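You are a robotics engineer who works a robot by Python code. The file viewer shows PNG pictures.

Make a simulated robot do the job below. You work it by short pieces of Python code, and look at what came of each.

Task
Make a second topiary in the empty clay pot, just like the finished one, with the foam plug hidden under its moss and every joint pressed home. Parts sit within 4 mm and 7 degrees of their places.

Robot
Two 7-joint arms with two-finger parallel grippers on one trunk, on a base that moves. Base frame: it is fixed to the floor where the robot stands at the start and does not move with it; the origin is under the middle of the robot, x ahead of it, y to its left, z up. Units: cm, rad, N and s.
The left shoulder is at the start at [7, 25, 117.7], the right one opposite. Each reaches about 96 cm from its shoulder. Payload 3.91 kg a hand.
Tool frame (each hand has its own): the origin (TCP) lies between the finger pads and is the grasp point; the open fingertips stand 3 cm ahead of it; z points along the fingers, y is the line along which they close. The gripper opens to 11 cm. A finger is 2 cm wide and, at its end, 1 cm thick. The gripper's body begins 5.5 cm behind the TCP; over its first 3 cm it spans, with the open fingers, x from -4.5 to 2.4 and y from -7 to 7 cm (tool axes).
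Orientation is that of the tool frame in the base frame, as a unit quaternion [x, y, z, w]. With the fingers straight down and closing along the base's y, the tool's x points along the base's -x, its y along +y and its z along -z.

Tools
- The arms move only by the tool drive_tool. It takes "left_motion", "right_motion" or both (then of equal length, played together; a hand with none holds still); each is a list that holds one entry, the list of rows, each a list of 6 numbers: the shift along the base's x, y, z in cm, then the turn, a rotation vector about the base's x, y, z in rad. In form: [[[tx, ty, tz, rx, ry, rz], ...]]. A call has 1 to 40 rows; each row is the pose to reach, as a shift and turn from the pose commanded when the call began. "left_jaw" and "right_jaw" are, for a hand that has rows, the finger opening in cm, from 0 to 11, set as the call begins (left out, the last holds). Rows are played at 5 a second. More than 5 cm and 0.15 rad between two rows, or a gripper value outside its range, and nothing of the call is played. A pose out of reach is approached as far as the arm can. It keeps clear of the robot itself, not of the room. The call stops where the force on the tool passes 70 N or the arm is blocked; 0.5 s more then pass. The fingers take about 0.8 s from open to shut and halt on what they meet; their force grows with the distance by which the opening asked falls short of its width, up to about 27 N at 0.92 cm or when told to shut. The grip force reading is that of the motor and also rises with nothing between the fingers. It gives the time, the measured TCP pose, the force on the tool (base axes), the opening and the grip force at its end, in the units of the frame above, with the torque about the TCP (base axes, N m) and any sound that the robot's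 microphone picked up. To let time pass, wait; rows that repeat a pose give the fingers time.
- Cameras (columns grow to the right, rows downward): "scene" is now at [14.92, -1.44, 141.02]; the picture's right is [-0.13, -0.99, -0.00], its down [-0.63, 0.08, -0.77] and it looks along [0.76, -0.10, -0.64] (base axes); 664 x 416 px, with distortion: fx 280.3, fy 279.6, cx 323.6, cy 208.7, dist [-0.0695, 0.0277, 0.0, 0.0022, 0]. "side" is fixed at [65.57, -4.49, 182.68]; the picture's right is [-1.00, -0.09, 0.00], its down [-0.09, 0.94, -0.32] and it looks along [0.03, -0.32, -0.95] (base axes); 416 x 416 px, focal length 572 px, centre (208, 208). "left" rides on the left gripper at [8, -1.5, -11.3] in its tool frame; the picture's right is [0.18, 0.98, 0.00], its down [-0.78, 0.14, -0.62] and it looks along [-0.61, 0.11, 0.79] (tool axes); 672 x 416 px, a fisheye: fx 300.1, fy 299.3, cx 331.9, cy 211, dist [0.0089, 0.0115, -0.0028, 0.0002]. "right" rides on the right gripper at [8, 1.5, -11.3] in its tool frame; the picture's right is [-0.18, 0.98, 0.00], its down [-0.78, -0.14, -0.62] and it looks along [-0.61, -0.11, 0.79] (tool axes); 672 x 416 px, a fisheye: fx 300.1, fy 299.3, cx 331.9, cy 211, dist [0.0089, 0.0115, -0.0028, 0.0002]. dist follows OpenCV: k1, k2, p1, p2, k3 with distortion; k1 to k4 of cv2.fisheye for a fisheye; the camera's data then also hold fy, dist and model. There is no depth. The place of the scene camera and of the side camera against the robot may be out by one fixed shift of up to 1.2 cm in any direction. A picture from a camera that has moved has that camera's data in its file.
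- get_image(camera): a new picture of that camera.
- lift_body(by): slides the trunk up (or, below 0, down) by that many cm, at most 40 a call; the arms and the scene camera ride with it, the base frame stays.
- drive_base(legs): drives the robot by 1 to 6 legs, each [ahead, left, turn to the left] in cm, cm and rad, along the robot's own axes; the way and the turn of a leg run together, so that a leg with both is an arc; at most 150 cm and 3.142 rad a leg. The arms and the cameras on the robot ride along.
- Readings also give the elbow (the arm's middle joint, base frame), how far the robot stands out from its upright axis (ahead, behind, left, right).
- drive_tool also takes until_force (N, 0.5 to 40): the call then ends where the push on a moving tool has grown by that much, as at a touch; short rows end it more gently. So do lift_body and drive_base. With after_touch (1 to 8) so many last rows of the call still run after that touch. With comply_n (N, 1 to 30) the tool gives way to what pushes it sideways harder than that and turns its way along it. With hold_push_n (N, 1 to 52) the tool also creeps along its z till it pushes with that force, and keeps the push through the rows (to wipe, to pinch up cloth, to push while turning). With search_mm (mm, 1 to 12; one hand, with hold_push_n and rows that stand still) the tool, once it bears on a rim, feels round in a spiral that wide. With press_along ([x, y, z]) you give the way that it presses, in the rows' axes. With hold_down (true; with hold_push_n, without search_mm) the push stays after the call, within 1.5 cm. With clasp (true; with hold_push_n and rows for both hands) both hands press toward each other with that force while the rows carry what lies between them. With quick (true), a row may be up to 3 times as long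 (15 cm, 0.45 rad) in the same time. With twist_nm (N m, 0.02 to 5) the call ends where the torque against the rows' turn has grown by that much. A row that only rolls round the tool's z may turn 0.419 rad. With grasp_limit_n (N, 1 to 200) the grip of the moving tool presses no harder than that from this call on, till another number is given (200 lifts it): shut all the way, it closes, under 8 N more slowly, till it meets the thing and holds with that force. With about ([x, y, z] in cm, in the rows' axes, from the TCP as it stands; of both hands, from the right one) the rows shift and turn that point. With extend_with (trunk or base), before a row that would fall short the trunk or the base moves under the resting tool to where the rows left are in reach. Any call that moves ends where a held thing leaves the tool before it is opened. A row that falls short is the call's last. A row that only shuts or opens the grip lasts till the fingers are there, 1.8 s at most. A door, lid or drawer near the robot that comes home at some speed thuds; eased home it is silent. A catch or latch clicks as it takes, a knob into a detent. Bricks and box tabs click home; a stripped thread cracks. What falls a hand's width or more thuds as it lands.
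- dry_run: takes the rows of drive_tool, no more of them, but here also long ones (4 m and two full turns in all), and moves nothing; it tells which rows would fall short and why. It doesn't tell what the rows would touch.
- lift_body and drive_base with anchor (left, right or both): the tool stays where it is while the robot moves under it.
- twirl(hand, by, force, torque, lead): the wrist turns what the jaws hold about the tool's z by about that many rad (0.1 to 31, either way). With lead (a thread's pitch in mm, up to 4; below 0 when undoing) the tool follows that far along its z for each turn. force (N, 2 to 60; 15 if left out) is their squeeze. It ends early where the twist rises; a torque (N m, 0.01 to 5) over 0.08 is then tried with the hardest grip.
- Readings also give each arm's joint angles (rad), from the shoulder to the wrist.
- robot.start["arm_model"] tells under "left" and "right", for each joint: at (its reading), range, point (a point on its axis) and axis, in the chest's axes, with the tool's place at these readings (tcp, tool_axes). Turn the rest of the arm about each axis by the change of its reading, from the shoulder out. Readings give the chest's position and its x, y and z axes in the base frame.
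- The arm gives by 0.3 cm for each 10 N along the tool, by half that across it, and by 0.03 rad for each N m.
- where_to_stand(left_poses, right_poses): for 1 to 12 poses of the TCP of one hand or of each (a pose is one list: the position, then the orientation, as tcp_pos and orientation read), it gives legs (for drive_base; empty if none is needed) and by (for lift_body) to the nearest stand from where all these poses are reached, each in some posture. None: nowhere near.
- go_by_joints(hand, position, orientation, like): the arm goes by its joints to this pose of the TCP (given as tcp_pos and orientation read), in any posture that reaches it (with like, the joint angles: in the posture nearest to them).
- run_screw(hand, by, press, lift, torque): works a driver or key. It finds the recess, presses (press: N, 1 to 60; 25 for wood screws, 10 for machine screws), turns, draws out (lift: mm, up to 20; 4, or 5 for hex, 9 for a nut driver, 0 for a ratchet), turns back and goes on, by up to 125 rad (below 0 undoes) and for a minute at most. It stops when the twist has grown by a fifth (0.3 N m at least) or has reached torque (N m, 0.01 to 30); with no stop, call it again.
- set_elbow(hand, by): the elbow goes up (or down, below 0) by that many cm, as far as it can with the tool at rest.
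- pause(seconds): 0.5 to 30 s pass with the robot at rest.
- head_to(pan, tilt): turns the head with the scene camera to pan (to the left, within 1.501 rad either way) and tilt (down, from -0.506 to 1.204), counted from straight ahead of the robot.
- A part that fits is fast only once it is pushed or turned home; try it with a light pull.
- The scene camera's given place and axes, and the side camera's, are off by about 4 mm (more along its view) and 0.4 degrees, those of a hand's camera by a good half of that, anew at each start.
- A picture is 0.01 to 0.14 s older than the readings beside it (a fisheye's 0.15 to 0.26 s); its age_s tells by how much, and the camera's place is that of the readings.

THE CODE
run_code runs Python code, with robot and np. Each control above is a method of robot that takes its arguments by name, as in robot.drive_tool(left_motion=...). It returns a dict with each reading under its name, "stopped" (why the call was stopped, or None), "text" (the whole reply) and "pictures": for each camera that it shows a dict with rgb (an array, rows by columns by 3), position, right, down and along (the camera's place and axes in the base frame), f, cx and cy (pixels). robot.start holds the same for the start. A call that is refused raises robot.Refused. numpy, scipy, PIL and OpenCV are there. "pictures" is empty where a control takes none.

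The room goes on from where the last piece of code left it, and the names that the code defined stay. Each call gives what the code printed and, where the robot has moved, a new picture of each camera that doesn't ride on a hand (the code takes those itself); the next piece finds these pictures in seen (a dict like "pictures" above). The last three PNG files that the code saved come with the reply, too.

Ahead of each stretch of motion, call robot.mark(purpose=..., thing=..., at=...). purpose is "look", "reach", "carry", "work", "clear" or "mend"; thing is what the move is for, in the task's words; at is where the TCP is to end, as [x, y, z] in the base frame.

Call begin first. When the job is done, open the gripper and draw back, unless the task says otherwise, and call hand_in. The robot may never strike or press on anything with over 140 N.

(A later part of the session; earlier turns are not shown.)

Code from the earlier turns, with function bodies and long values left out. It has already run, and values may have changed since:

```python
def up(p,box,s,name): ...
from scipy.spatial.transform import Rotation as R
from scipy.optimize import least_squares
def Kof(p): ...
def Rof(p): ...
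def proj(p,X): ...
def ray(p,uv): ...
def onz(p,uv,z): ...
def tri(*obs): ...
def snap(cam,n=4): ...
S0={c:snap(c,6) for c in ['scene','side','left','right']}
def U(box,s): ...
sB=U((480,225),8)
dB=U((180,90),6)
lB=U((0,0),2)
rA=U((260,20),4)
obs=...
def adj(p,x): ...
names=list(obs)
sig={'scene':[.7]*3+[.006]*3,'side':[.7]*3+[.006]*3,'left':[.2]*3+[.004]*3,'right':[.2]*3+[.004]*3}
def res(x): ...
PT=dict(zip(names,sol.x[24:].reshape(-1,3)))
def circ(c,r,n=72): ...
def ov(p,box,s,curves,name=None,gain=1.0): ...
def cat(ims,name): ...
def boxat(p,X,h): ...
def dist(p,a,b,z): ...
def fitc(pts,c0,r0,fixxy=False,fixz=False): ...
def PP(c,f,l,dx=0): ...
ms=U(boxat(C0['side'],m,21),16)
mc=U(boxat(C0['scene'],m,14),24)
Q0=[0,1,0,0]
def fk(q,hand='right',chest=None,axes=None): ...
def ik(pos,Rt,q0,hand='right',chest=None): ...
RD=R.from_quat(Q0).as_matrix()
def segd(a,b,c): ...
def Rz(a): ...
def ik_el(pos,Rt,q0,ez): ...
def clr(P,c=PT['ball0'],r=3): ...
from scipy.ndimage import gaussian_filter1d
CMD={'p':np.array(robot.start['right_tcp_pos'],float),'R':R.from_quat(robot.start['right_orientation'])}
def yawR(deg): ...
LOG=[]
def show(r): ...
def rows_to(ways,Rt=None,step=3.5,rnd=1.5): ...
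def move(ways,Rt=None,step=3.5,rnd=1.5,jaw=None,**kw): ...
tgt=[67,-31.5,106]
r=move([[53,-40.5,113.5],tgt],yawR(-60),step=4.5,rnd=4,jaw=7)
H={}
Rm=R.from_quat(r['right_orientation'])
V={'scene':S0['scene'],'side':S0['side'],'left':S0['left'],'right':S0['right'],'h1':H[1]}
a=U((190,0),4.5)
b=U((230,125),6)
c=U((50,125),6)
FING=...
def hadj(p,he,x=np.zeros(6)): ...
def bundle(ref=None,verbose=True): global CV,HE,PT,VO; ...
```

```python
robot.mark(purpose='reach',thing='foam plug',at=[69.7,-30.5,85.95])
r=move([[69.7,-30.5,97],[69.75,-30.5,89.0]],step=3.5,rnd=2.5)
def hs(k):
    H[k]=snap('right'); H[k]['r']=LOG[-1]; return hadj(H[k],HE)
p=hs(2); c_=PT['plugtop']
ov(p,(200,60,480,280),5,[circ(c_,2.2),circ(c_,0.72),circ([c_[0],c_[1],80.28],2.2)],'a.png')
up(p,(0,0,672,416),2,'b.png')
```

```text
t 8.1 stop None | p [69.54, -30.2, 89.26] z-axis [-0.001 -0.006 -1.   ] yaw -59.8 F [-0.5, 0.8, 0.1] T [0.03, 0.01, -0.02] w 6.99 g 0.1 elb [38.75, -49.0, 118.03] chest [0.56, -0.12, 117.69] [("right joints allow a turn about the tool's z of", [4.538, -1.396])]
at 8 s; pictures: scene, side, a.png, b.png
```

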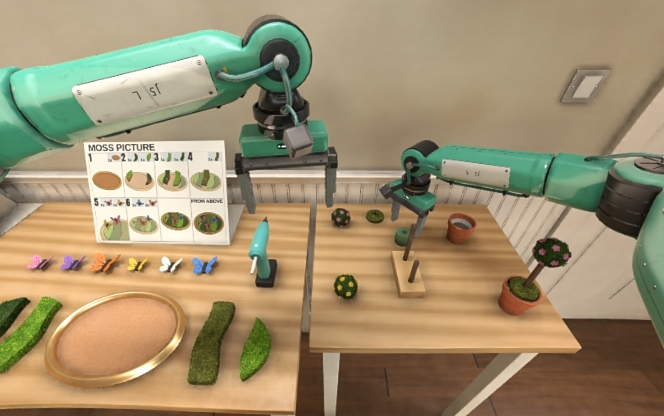

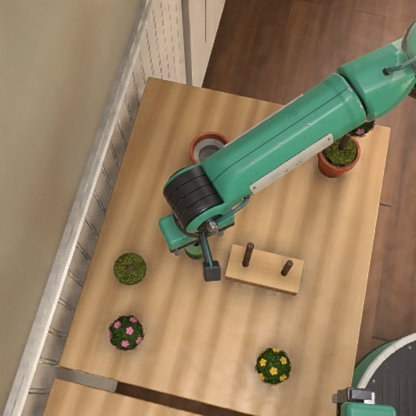

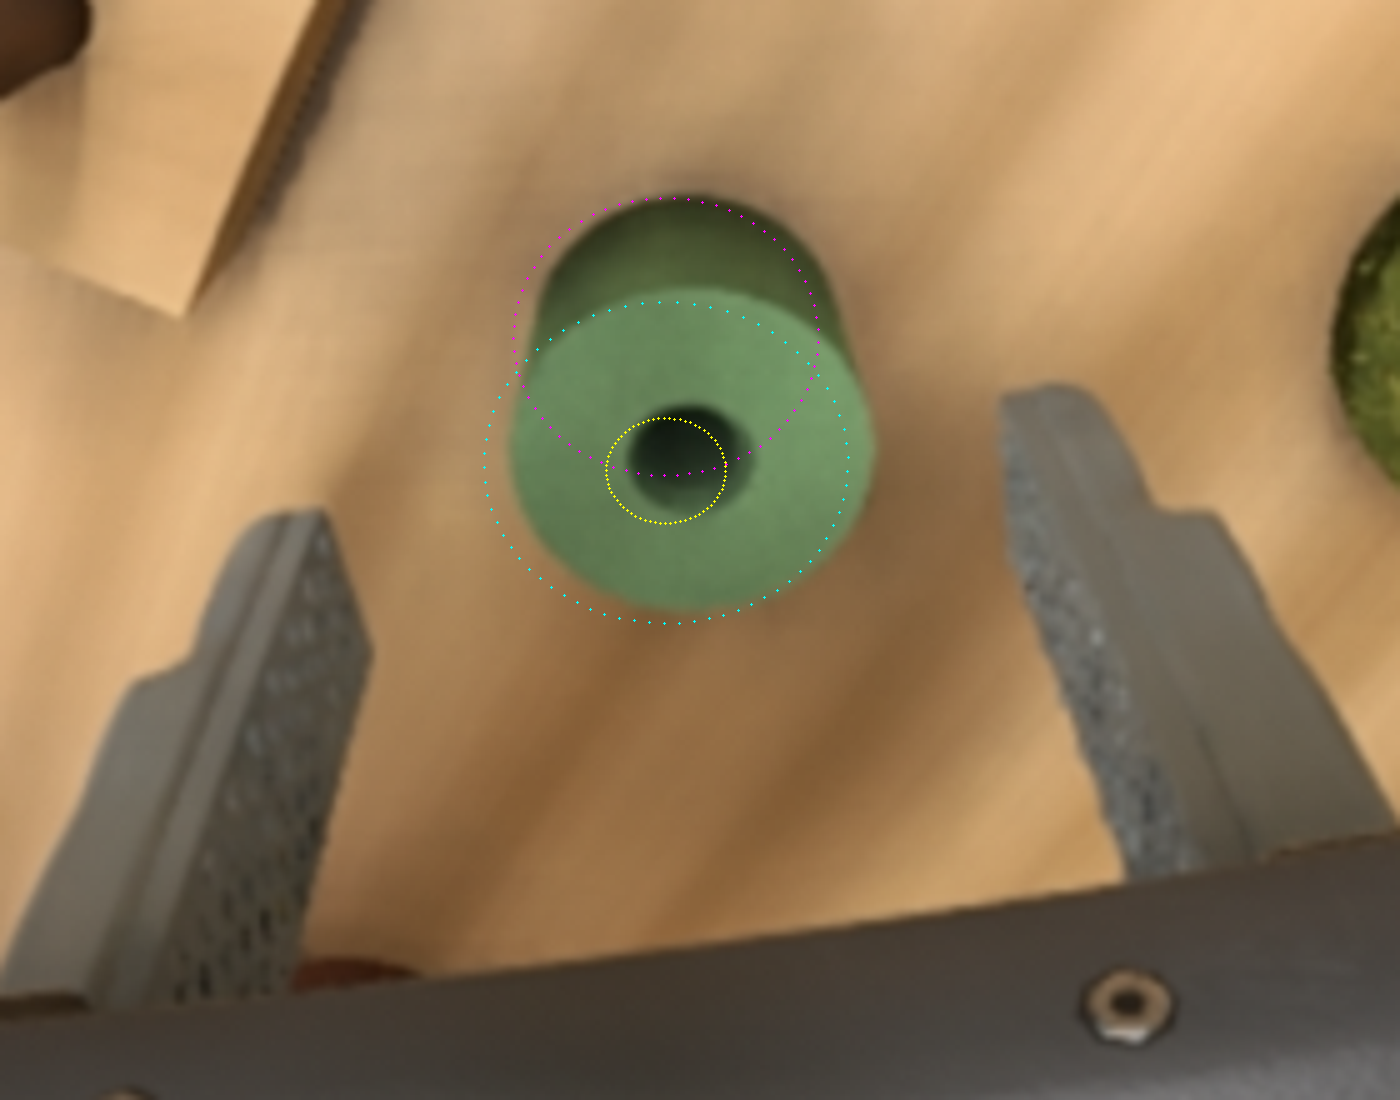

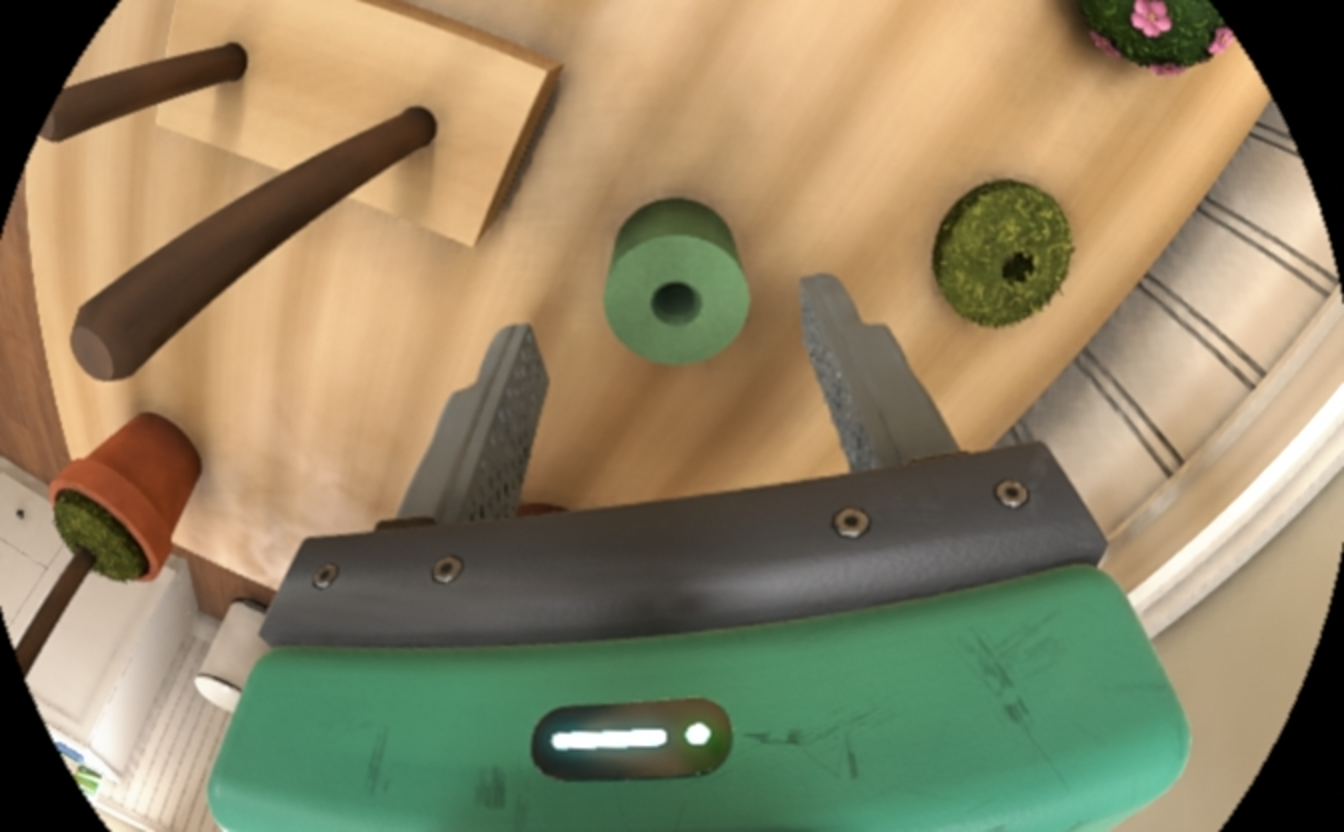

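```python
a=U((200,60),5)
V['h2']=H[2]
for n,uv in {'plugtop':a(691,458),'longtop':lB(94,354),'longbase':lB(418,127),'shortbase':lB(233,62),'blk_fl':lB(548,70),'blk_fr':a(183,320),'blk_nr':lB(156,123),'mosshole':lB(1018,267)}.items(): obs[n]['h2']=uv
print(R.from_quat(r['right_orientation']).inv().apply(H[2]['position']-np.array(r['right_tcp_pos'])))
print(fk(r['right_joint angles'],chest=r['chest position'],axes=r['chest axes'])[0][-1], fk(H[1]['r']['right_joint angles'],chest=H[1]['r']['chest position'],axes=H[1]['r']['chest axes'])[0][-1],fk(robot.start['right_joint angles'])[0][-1])
bundle('h2')
p=CV['h2']
print(fitc([(p,np.array(a(*u))) for u in [(508,445),(877,445),(692,286),(692,611)]],PT['plugtop'],2.2,fixz=True))
print(onz(hadj(H[2],HE),a(691,458),PT['plugtop'][2]))
```

```text
[  8.01102496   1.53810257 -11.39453902]
[ 69.20110702 -30.01575492  89.51620375] [ 66.54174306 -31.36491706 106.53615369] [ 38.48995001 -49.97771866 115.83085236]
cost 42.2 HE [-0.1602 -0.1094  0.2039 -0.0003 -0.0048  0.0048  0.1679 -0.0494 -0.0484]
scene [ 0.3082  0.5462 -0.2361  0.0089 -0.0032  0.0019]
side [-0.3007  0.7916 -0.1997 -0.      0.0001  0.0002]
left [ 0.0376  0.2043  0.027   0.0045 -0.0051  0.0019]
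right [ 0.0785  0.0117  0.0132  0.002   0.0005 -0.0004]
h1 [ 0.1055  0.1293  0.1094 -0.0009 -0.0009  0.002 ]
h2 [-0.0009 -0.0013 -0.0005 -0.0003  0.0002 -0.0002]
plugtop [ 69.94 -30.33  84.23] maxres 0.3
longtop [ 60.84 -27.56  95.69] maxres 0.4
shorttop [ 53.93 -26.58  90.59] maxres 0.5
longbase [ 60.91 -27.57  83.13] maxres 0.4
shortbase [ 53.99 -26.58  83.09] maxres 0.2
blk_nl [ 51.41 -23.22  83.02] maxres 0.4
blk_nr [ 50.54 -29.1   83.05] maxres 0.3
blk_fl [ 64.26 -25.05  83.  ] maxres 0.5
blk_fr [ 63.4  -31.02  83.07] maxres 0.3
yellow [ 54.88 -10.51  82.72] maxres 0.5
pink [ 80.3  -13.71  82.73] maxres 0.2
ball0 [ 45.4  -49.32  99.56] maxres 0.2
rim0 [ 45.44 -49.32  86.79] maxres 0.6
rim [ 68.96 -47.13  86.81] maxres 0.3
tab_nr [ 34.06 -58.47  80.09] maxres 0.4
tab_nl [42.41 -0.34 80.1 ] maxres 1.1
tab_fr [ 83.3  -65.59  80.08] maxres 0.4
moss [ 81.54 -25.24  80.88] maxres 0.1
mosshole [ 81.53 -25.24  81.92] maxres 0.1
stem0 [ 45.46 -49.26  88.61] maxres 0.5
(array([ 69.96, -30.31,  84.23,   2.22]), np.float64(0.08))
[ 69.94361962 -30.31167651  84.2253808 ]
at 8 s; pictures: none, as the robot has not moved
```

```python
def here(): return np.array(LOG[-1]['right_tcp_pos'],float)
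def go(ways,Rt=None,**kw):
    off=CMD['p']-here(); return move([np.array(w,float)+off for w in ways],Rt,**kw)
def grip(w,n=1,**kw):
    r=robot.drive_tool(right_motion=[[[0.]*6]*n],right_jaw=w,**kw); LOG.append(r); show(r); return r
robot.mark(purpose='reach',thing='foam plug',at=[69.95,-30.3,85.8])
r=go([[69.95,-30.32,85.8]],step=2)
p=hs(3); c_=PT['plugtop']
ov(p,(200,60,480,280),4,[circ(c_,2.2),circ(c_,0.72)],'a.png')
```

```text
t 9.2 stop None | p [69.93, -30.36, 85.73] z-axis [-0.001 -0.006 -1.   ] yaw -59.8 F [0.2, -0.2, -0.5] T [-0.06, -0.02, -0.02] w 6.99 g 0.0 elb [39.57, -48.54, 116.67] chest [0.56, -0.11, 117.69] [("right joints allow a turn about the tool's z of", [4.538, -1.396])]
at 9 s; pictures: scene, side, a.png
```

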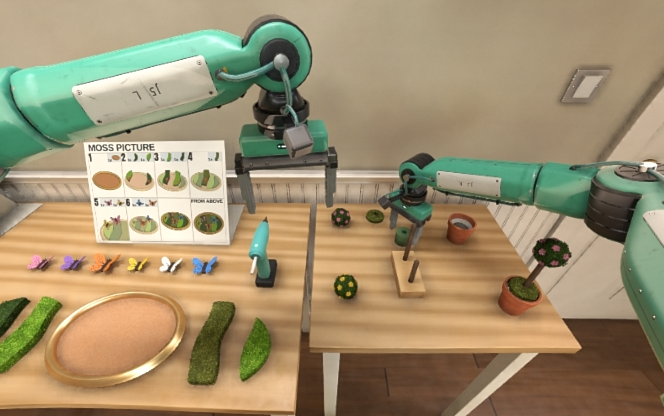

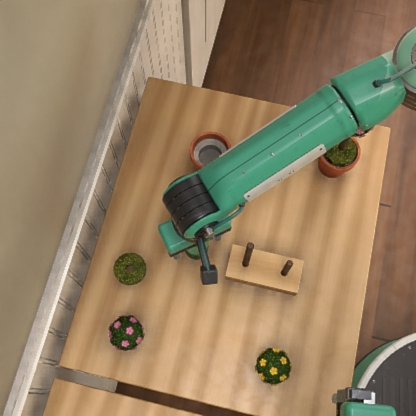

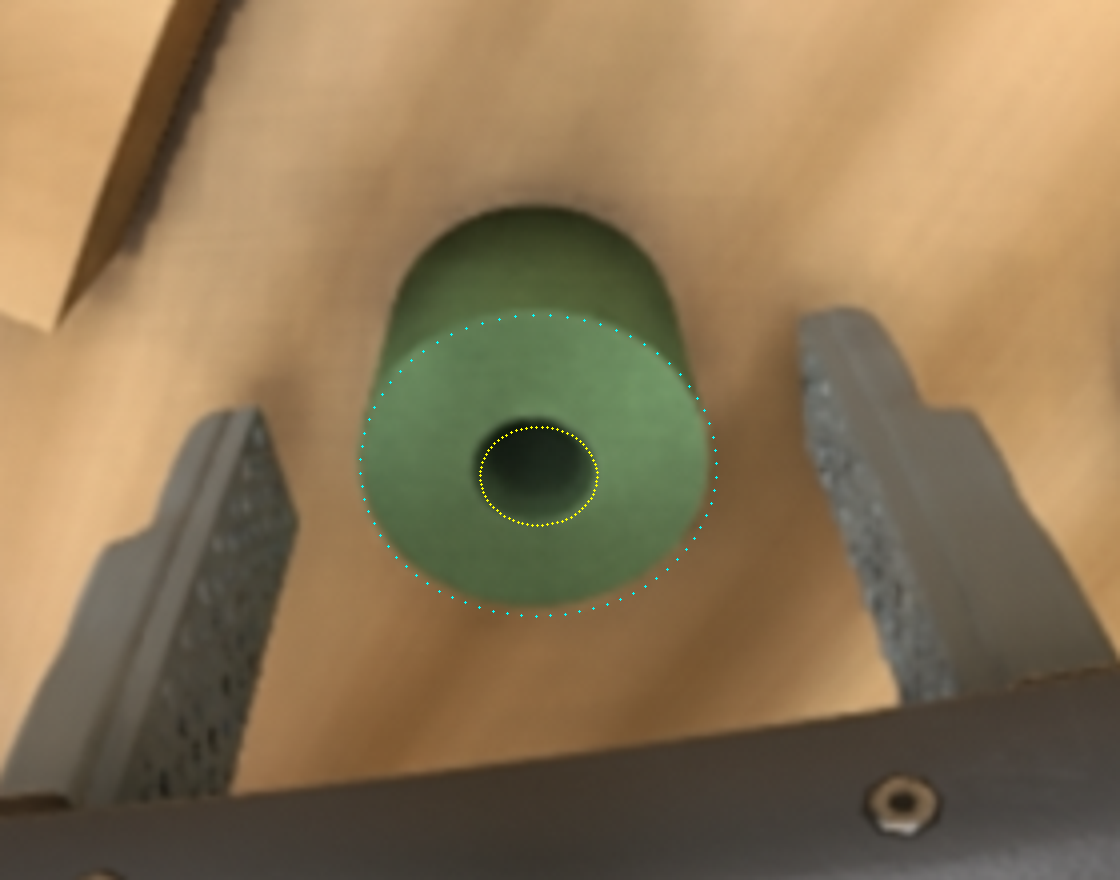

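```python
r=grip(0,grasp_limit_n=16)
p=hs(4); ov(p,(200,60,480,280),4,[circ(c_,2.2),circ(c_,0.72)],'a.png')
if 3.8<r['right_grip_width']<4.8:
    robot.mark(purpose='carry',thing='foam plug',at=[68.9,-47.1,90.6])
    r=go([[69.9,-30.4,97],[68.9,-47.1,97.5],[68.9,-47.1,94.8]],rnd=2)
    p=hs(5); pc=PT['rim']
    ov(p,(200,60,480,280),5,[circ([pc[0],pc[1],87.2],3.27),circ([pc[0],pc[1],85.85],3.03),circ([pc[0],pc[1],84.85],2.21)],'b.png')
```

```text
t 10.5 stop None | p [69.93, -30.4, 85.75] z-axis [-0.007 -0.    -1.   ] yaw -60.0 F [-0.2, -0.5, 0.3] T [0.0, 0.02, 0.04] w 4.32 g 15.7 elb [39.07, -48.39, 116.6] chest [0.55, -0.11, 117.69] [('left_mean force', [-0.02, 0.16, -0.07]), ('right_mean force', [-0.05, 0.19, 0.06]), ("right joints allow a turn about the tool's z of", [4.538, -1.396])]
t 13.7 stop None | p [68.91, -47.17, 95.04] z-axis [-0.004  0.    -1.   ] yaw -59.7 F [-0.7, 0.9, 0.0] T [-0.01, -0.02, 0.02] w 4.32 g 15.2 elb [33.31, -55.12, 119.95] chest [0.54, -0.17, 117.67] [("right joints allow a turn about the tool's z of", [4.887, -1.047])]
at 14 s; pictures: scene, side, a.png, b.png
```

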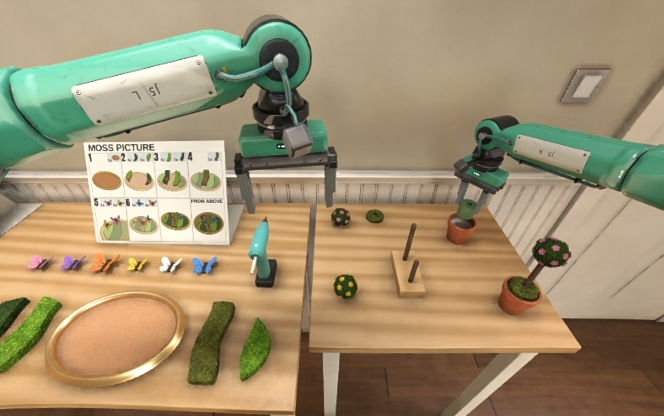

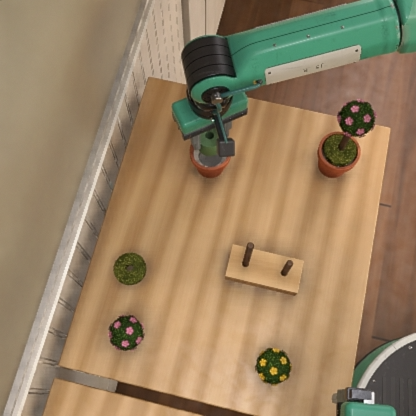

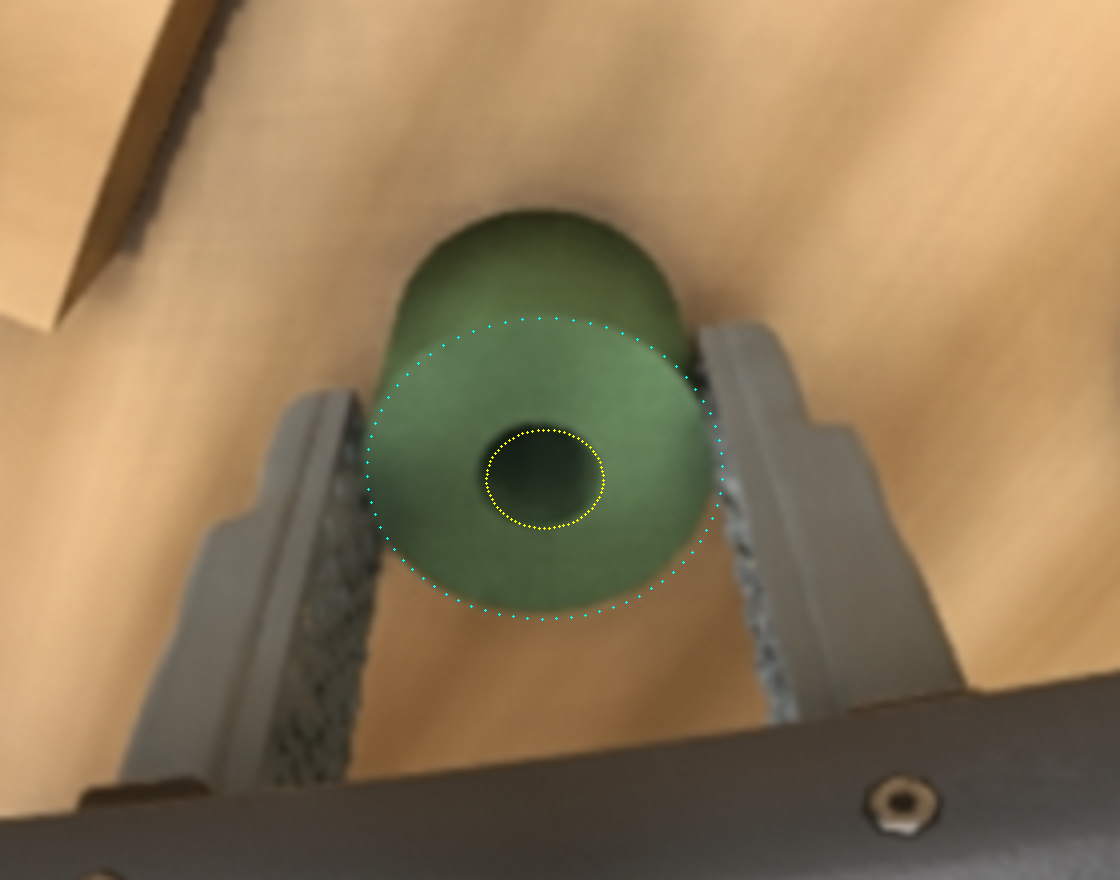

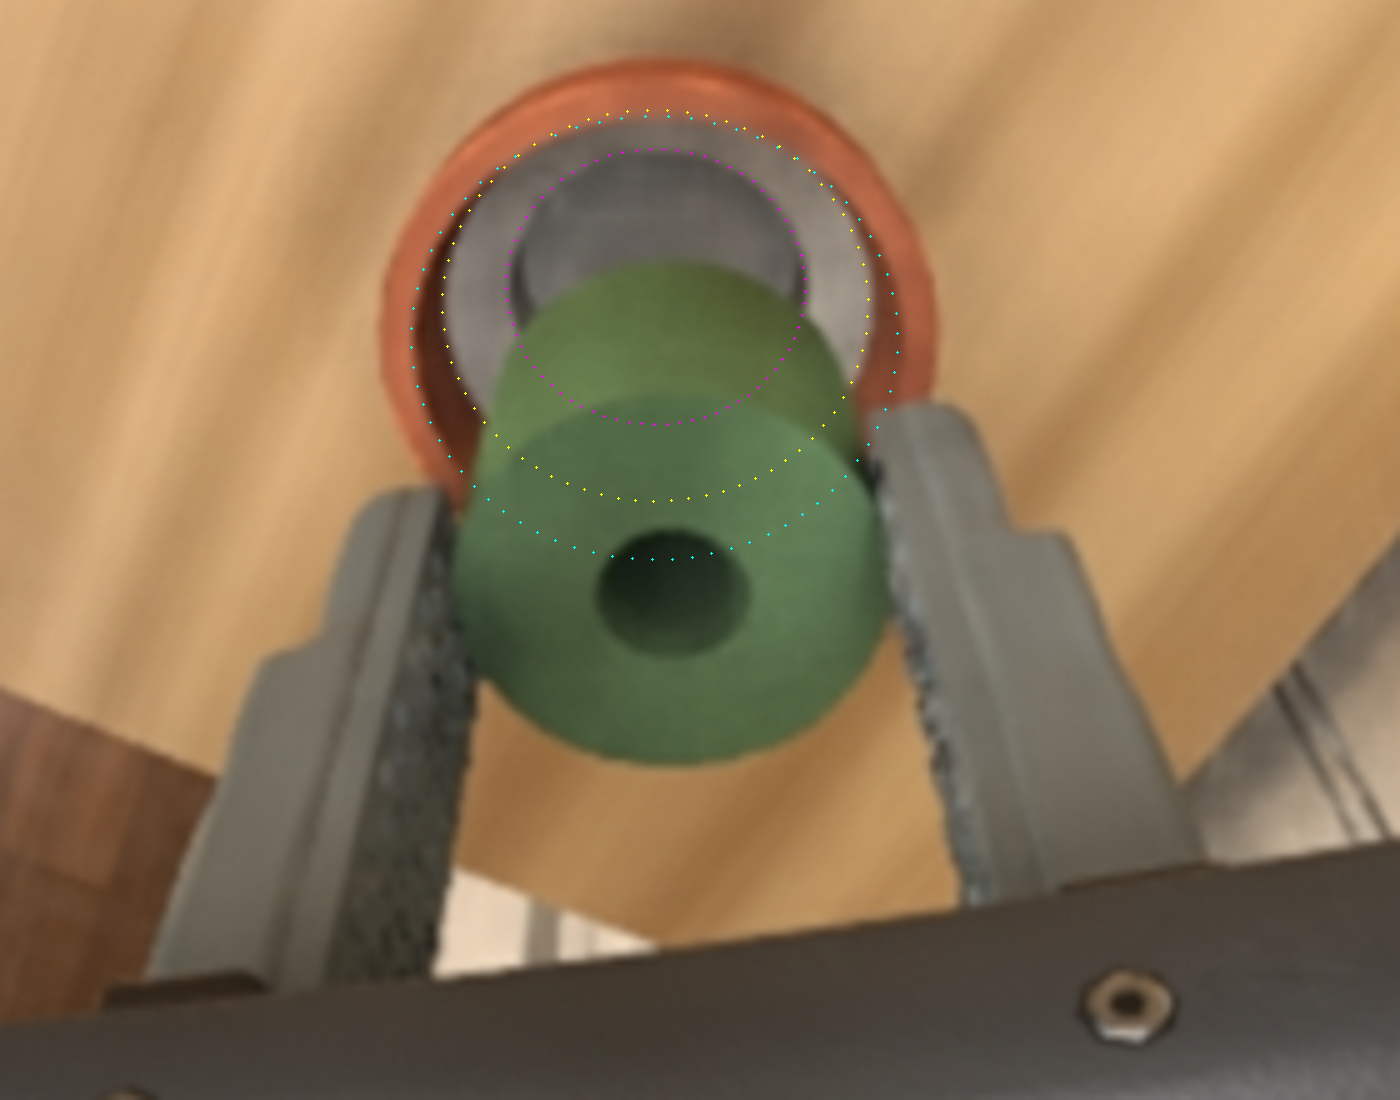

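```python
def L_(p,f,l): return [(p,np.array(f(*u))) for u in l]
print('sock',fitc(L_(p,a,[(512,285),(808,280),(660,150),(550,195),(765,190)]),np.r_[pc[:2],84.85],2.2,fixz=True))
print('inner',fitc(L_(p,a,[(414,330),(902,330),(660,119),(490,180),(830,183)]),np.r_[pc[:2],87.2],3.2,fixz=True))
print('outer',fitc(L_(p,a,[(379,330),(940,330),(660,57),(460,138),(860,138)]),np.r_[pc[:2],86.8],3.8,fixz=True))
z=here()[2]-1.55
print('plug top',fitc(L_(p,a,[(455,580),(892,580),(672,393),(672,768)]),np.r_[pc[:2],z],2.2,fixz=True))
print('plug hole',fitc(L_(p,a,[(594,594),(750,594),(672,528),(672,659)]),np.r_[pc[:2],z],.7,fixz=True))
print('plug bot',fitc(L_(p,a,[(672,260),(560,298),(785,298),(515,345),(830,350)]),np.r_[pc[:2],z-4.1],2.2,fixz=True))
```

```text
sock (array([ 69.02, -47.1 ,  84.85,   2.19]), np.float64(0.02))
inner (array([ 69.02, -47.16,  87.2 ,   3.29]), np.float64(0.06))
outer (array([ 68.99, -47.01,  86.8 ,   3.84]), np.float64(0.26))
plug top (array([ 69.17, -47.  ,  93.49,   2.16]), np.float64(0.22))
plug hole (array([ 69.16, -47.01,  93.49,   0.76]), np.float64(0.05))
plug bot (array([ 69.2 , -47.12,  89.39,   2.15]), np.float64(0.14))
at 14 s; pictures: none, as the robot has not moved
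```

```python
def rel(ds,Rt=None,**kw): return move([CMD['p']+np.array(d,float) for d in ds],Rt,**kw)
print(CMD['p'])
r=rel([[-0.17,-0.07,-1.2],[-0.17,-0.07,-4.55]],step=0.7,rnd=0.3,until_force=6)
p=hs(6); ov(p,(200,60,480,280),4,[],'a.png')
sc=snap('scene'); up(sc,(430,185,500,255),10,'b.png')
print(CMD['p'])
```

```text
[ 69.13 -47.32  94.59]
t 16.2 stop None | p [68.67, -47.24, 90.24] z-axis [-0.004  0.    -1.   ] yaw -59.7 F [-0.8, 0.5, -0.3] T [0.01, -0.01, -0.01] w 4.32 g 15.2 elb [33.72, -55.23, 118.09] chest [0.54, -0.17, 117.69] [("right joints allow a turn about the tool's z of", [4.887, -1.047])]
[ 68.96 -47.39  90.04]
at 16 s; pictures: scene, side, a.png, b.png
```

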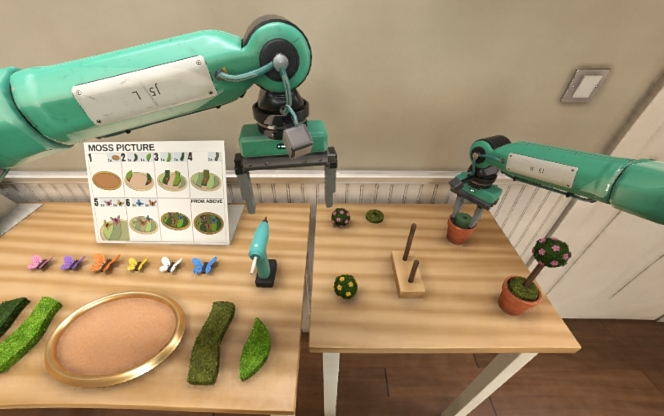

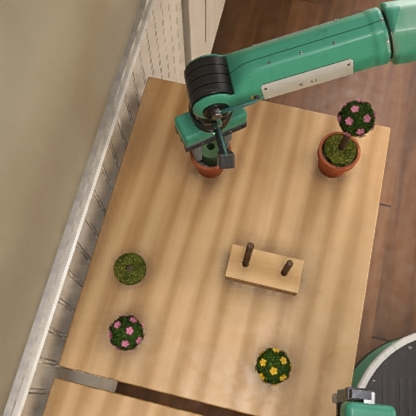

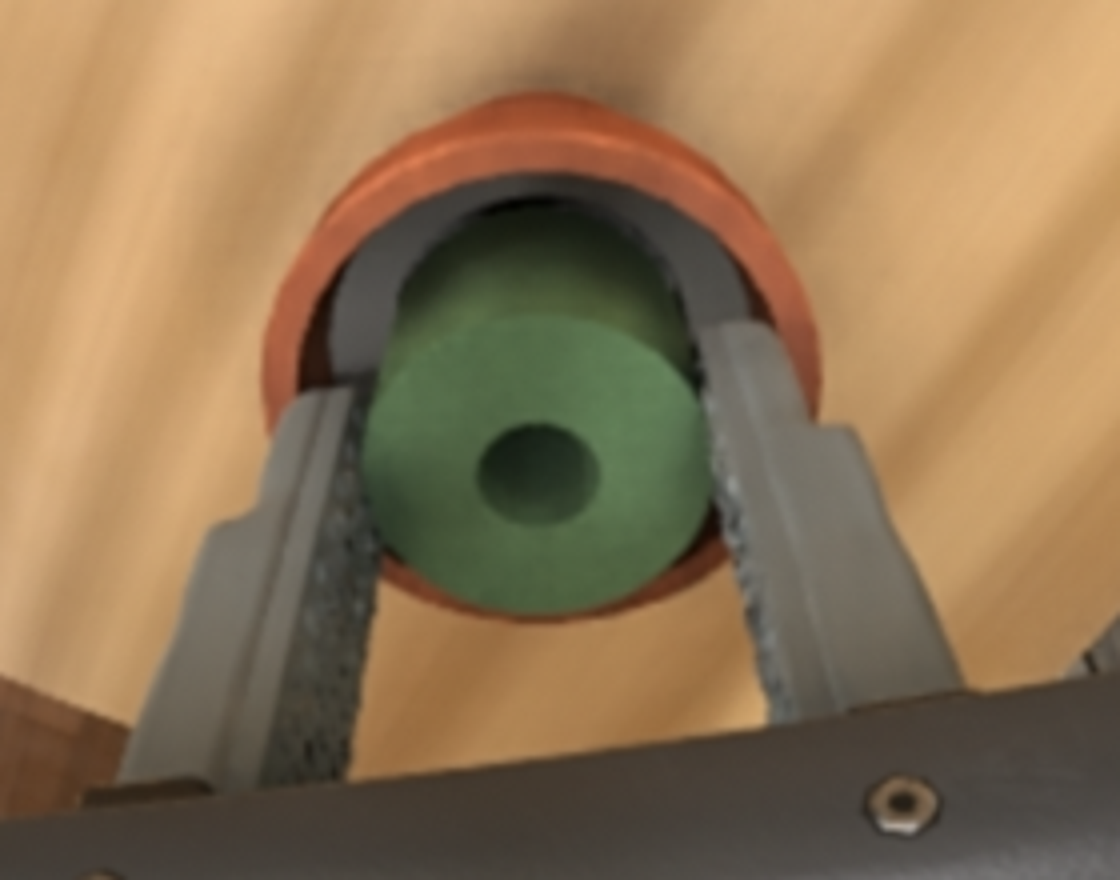

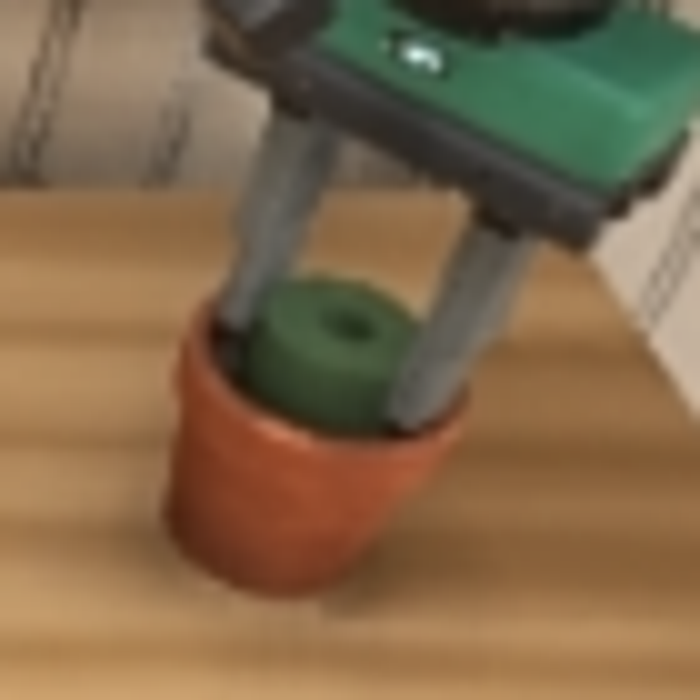

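```python
robot.mark(purpose='clear',thing='foam plug',at=[68.7,-47.2,92.5])
r=grip(5.0)
r=rel([[0,0,2.3]],step=2)
p=hs(7); ov(p,(200,60,480,280),5,[],'a.png')
sc=snap('scene'); up(sc,(430,185,500,255),10,'b.png')
```

```text
t 17.0 stop None | p [68.88, -47.18, 90.27] z-axis [ 0.002 -0.001 -1.   ] yaw -59.7 F [-0.1, -0.1, 0.3] T [0.01, 0.03, 0.0] w 4.99 g 0.0 elb [33.06, -55.55, 118.62] chest [0.54, -0.17, 117.69] [('left_mean force', [0.21, 0.57, 0.24]), ('right_mean force', [-0.03, 0.09, 0.06]), ("right joints allow a turn about the tool's z of", [4.887, -1.047])]
t 17.8 stop None | p [68.73, -47.4, 92.56] z-axis [ 0.002 -0.001 -1.   ] yaw -59.7 F [0.1, 0.1, 0.0] T [0.03, 0.0, -0.02] w 4.99 g 0.1 elb [32.94, -55.72, 119.0] chest [0.52, -0.17, 117.69] [("right joints allow a turn about the tool's z of", [4.887, -1.047])]
at 18 s; pictures: scene, side, a.png, b.png
```

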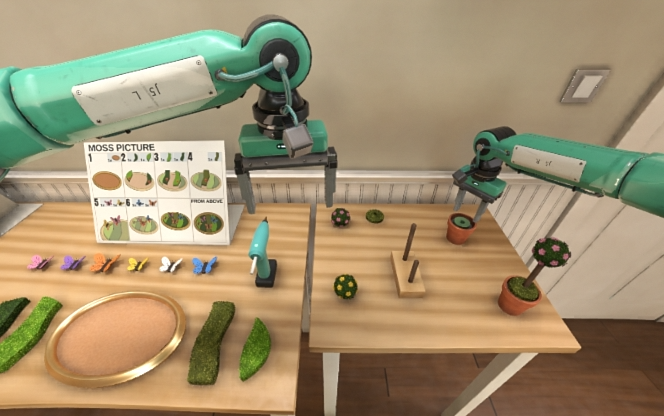

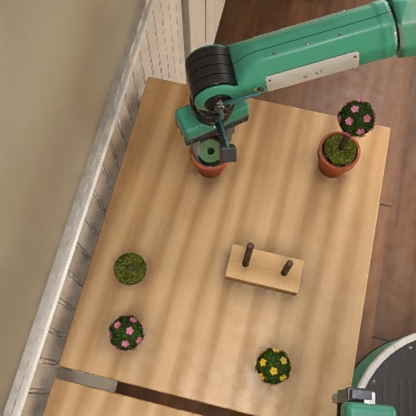

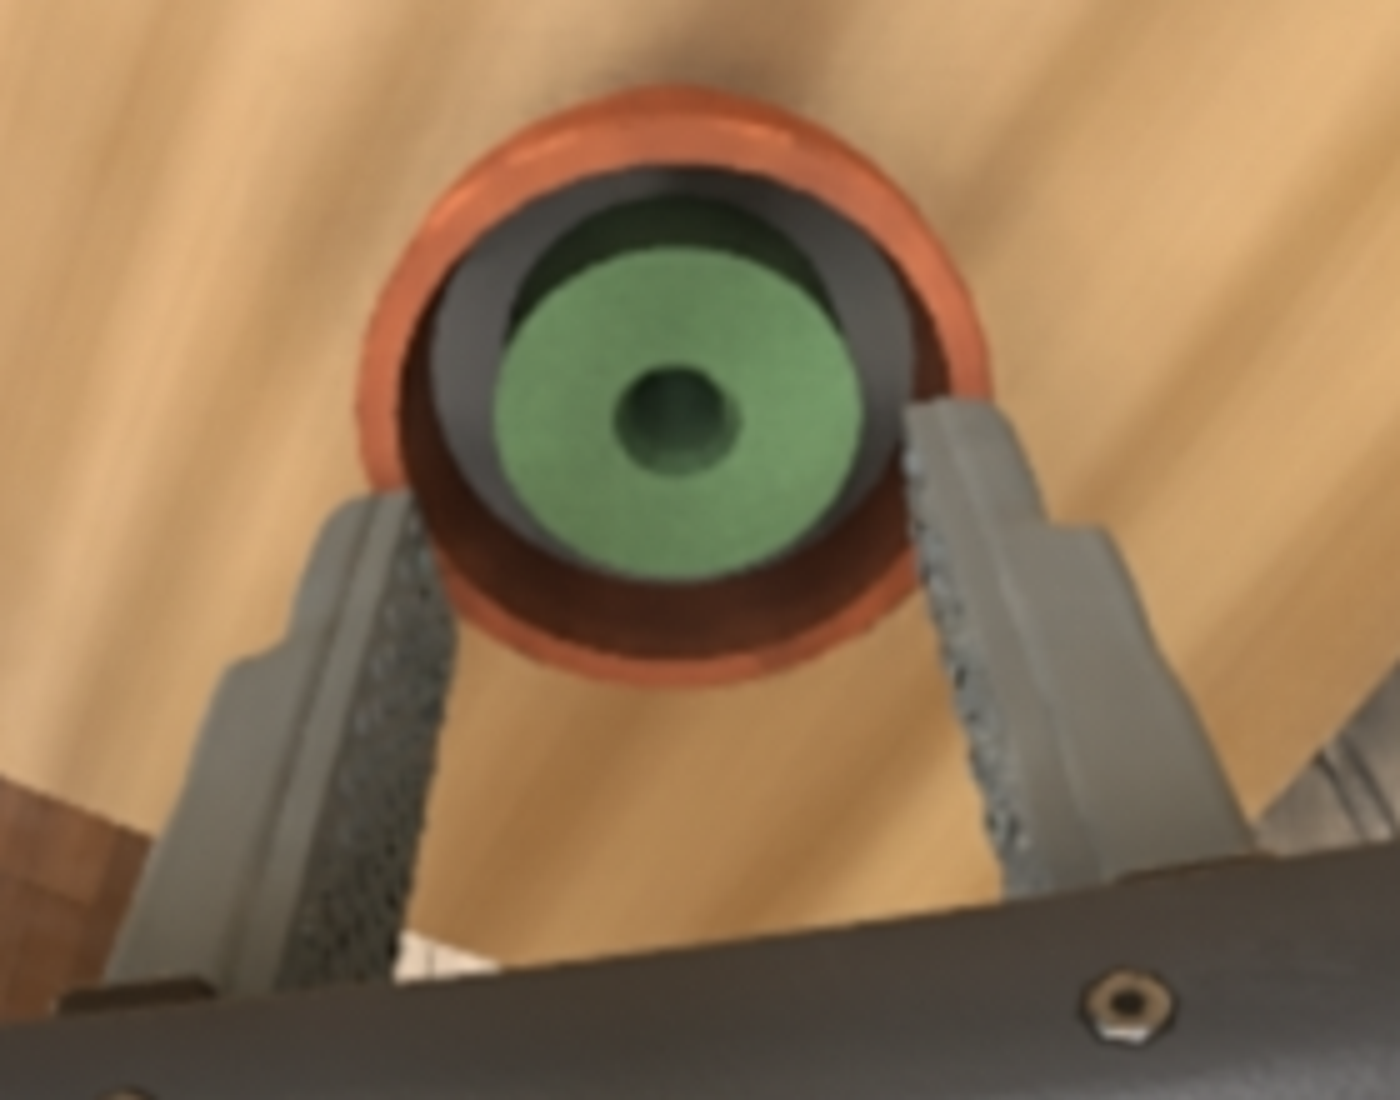

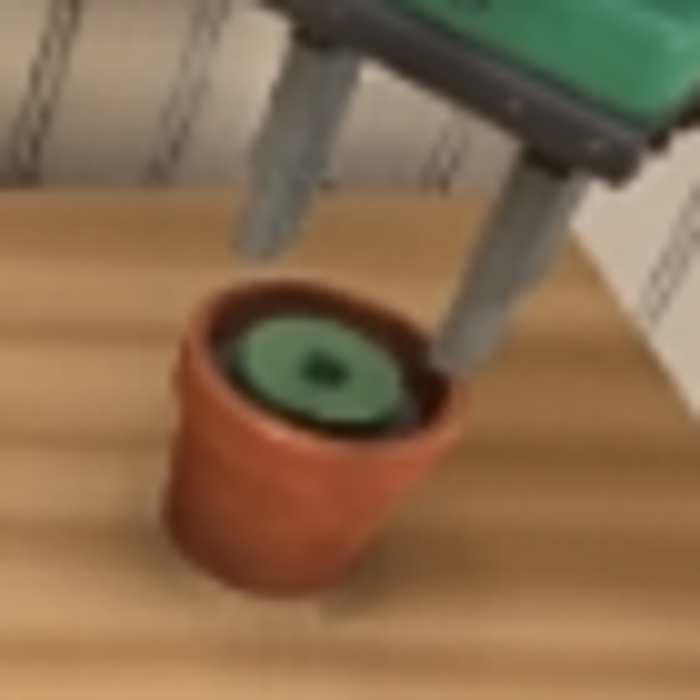

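```python
i7,_=fitc(L_(p,a,[(397,410),(950,395),(676,164),(676,660),(470,238),(880,238),(500,598),(860,595)]),np.r_[pc[:2],87.2],3.2,fixz=True); print('inner',i7,_)
print('plug top',fitc(L_(p,a,[(494,410),(863,410),(678,246),(678,582)]),i7[:3],2.2,fixxy=True))
robot.mark(purpose='work',thing='foam plug',at=[68.8,-47.25,89.8])
r=rel([[0,0,-3.6]],step=0.35,jaw=1.6,until_force=25)
p=hs(8); ov(p,(200,60,480,280),5,[],'a.png')
```

```text
inner [ 68.93 -47.26  87.2    3.35] 0.53
plug top (array([ 68.95, -47.25,  87.05,   2.25]), np.float64(0.53))
t 21.0 stop None | p [68.79, -47.26, 89.55] z-axis [-0.    -0.004 -1.   ] yaw -59.8 F [-1.4, -1.8, 15.7] T [-0.01, 0.06, 0.04] w 1.58 g 0.2 elb [33.1, -55.25, 117.78] chest [0.28, -0.18, 117.72] [("right joints allow a turn about the tool's z of", [4.887, -1.047]), ('heard', 'snap')]
at 21 s; pictures: scene, side, a.png
```

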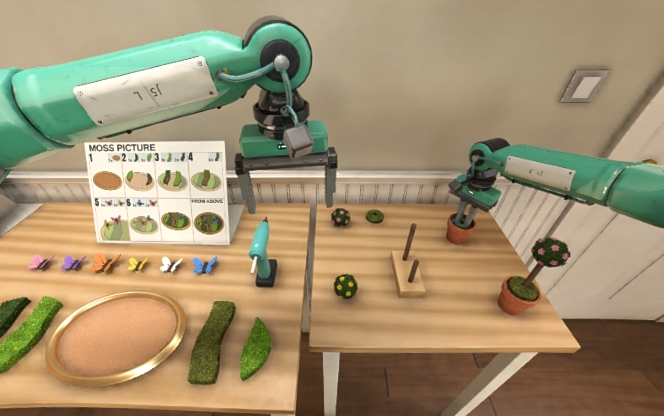

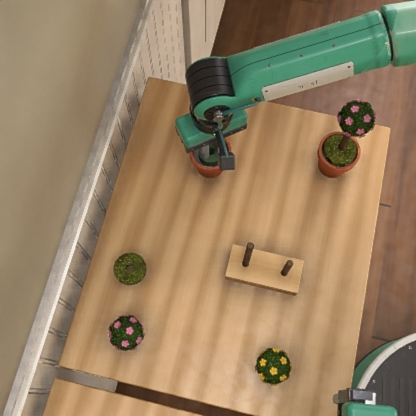

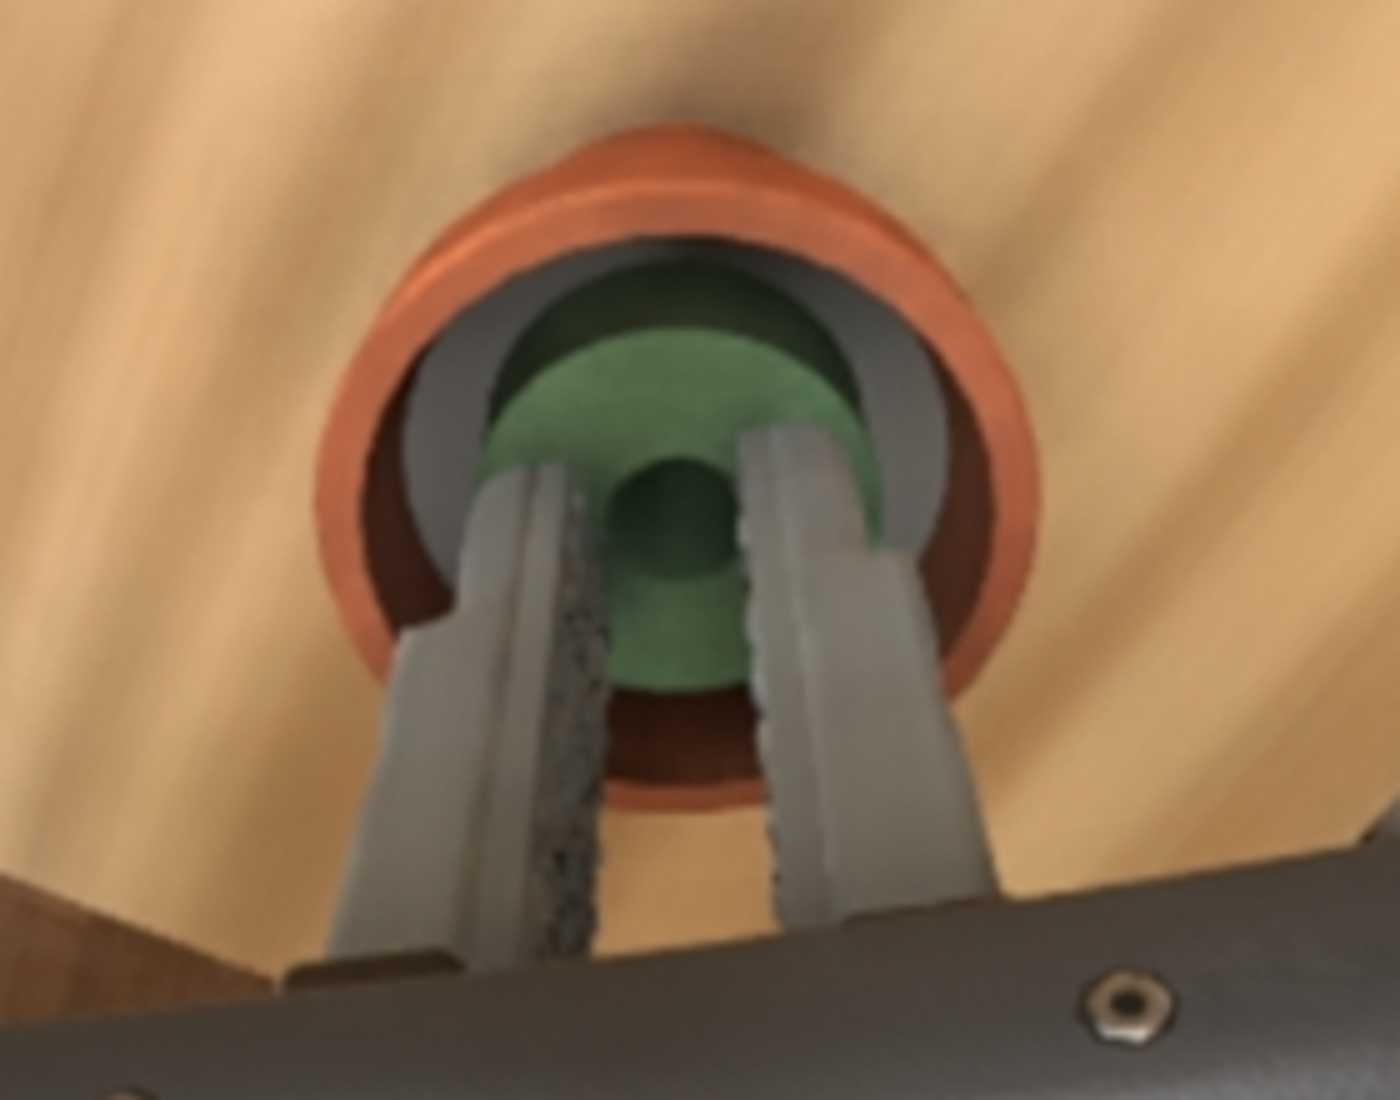

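```python
i8,_=fitc(L_(p,a,[(360,505),(996,510),(680,236),(680,787),(430,340),(925,340),(385,630),(965,640)]),np.r_[pc[:2],87.2],3.2,fixz=True); print('inner',i8,_)
print('plug top',fitc(L_(p,a,[(885,505),(678,327),(678,694),(520,395),(835,392)]),i8[:3],2.2,fixxy=True))
print(r['right_joint angles'],CMD['p'])
e=PT['tab_nl']-PT['tab_nr']; e[2]=0; e/=np.linalg.norm(e); nw=np.array([e[1],-e[0],0]); print(nw, 'table far',PT['tab_fr']@nw,'moss',PT['moss']@nw,'pink',PT['pink']@nw)
def line2(*ob):
    A=[];B=[]
    for p_,uv in ob:
        o,d=ray(p_,uv); n=np.array([d[2],-d@nw]); n/=np.linalg.norm(n); A.append(n); B.append(n@[o@nw,o[2]])
    return np.linalg.lstsq(np.array(A),np.array(B),rcond=None)[0]
print('rail/wall',line2((CV['scene'],(400,172)),(CV['side'],(70,203)),(CV['h1'],lB(1150,268))))
print('rail front',line2((CV['scene'],(400,178)),(CV['h1'],lB(1110,232))))
print(robot.dry_run(right_motion=[[[0,0,6,0,0,0],[12.6,22.1,2,0,0,np.radians(45)],[12.6,22.1,-6,0,0,np.radians(45)]]])['text'])
```

```text
inner [ 69.07 -47.13  87.2    3.34] 0.39
plug top (array([ 69.07, -47.13,  86.79,   2.23]), np.float64(0.32))
[1.597, 0.897, -1.871, 1.192, -1.454, 1.316, -1.819] [ 68.96 -47.39  88.74]
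[ 0.98984236 -0.14216925  0.        ] table far 91.77752646673493 moss 84.29749885042021 pink 81.43315642416331
rail/wall [95.46660583 91.07349483]
rail front [93.18807722 89.6718145 ]
every row is in reach
at 21 s; pictures: scene, side
```

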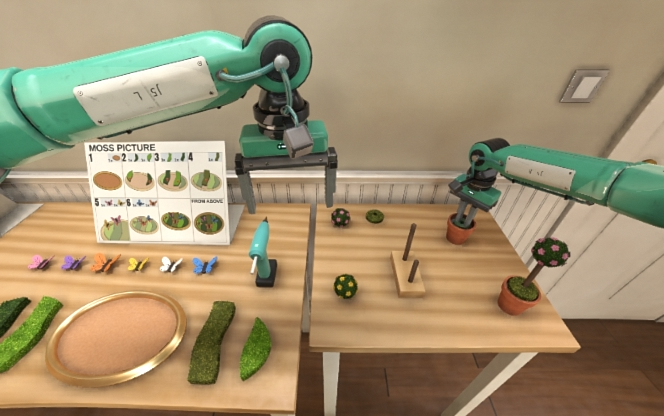

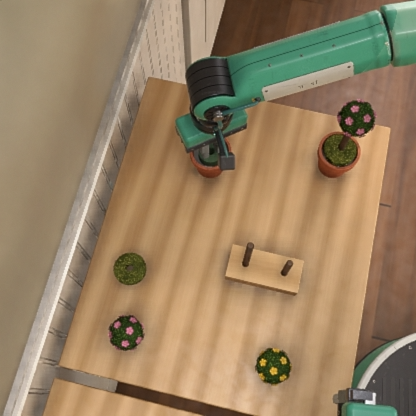

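```python
robot.mark(purpose='clear',thing='foam plug',at=[68.8,-47.25,92])
r=rel([[0,0,3.0]],step=2.5)
robot.mark(purpose='reach',thing='moss',at=[81.5,-25.25,83.3])
r=move([[70,-45.5,95],[80.8,-26.9,93.5],[81.6,-25.45,87.3]],yawR(-30),jaw=8,rnd=2)
p=hs(9); m=PT['moss']
ov(p,(200,60,480,280),5,[circ([m[0],m[1],80.2],2.95),circ([m[0],m[1],81.9],.7)],'a.png',gain=1.2)
up(p,(0,0,672,416),2,'b.png')
```

```text
t 21.9 stop None | p [68.89, -47.37, 91.82] z-axis [-0.004 -0.002 -1.   ] yaw -60.0 F [-0.4, -0.6, 1.0] T [0.01, 0.02, 0.03] w 1.58 g 0.0 elb [33.26, -55.4, 118.67] chest [0.38, -0.19, 117.67] [("right joints allow a turn about the tool's z of", [4.887, -1.047])]
t 25.5 stop None | p [81.37, -25.4, 87.66] z-axis [ 0.002 -0.001 -1.   ] yaw -29.9 F [0.0, 0.1, 0.6] T [0.01, 0.01, 0.0] w 7.99 g 0.1 elb [45.7, -34.56, 114.18] chest [0.62, -0.03, 117.63] [("right joints allow a turn about the tool's z of", [5.411, -0.698])]
at 26 s; pictures: scene, side, a.png, b.png
```

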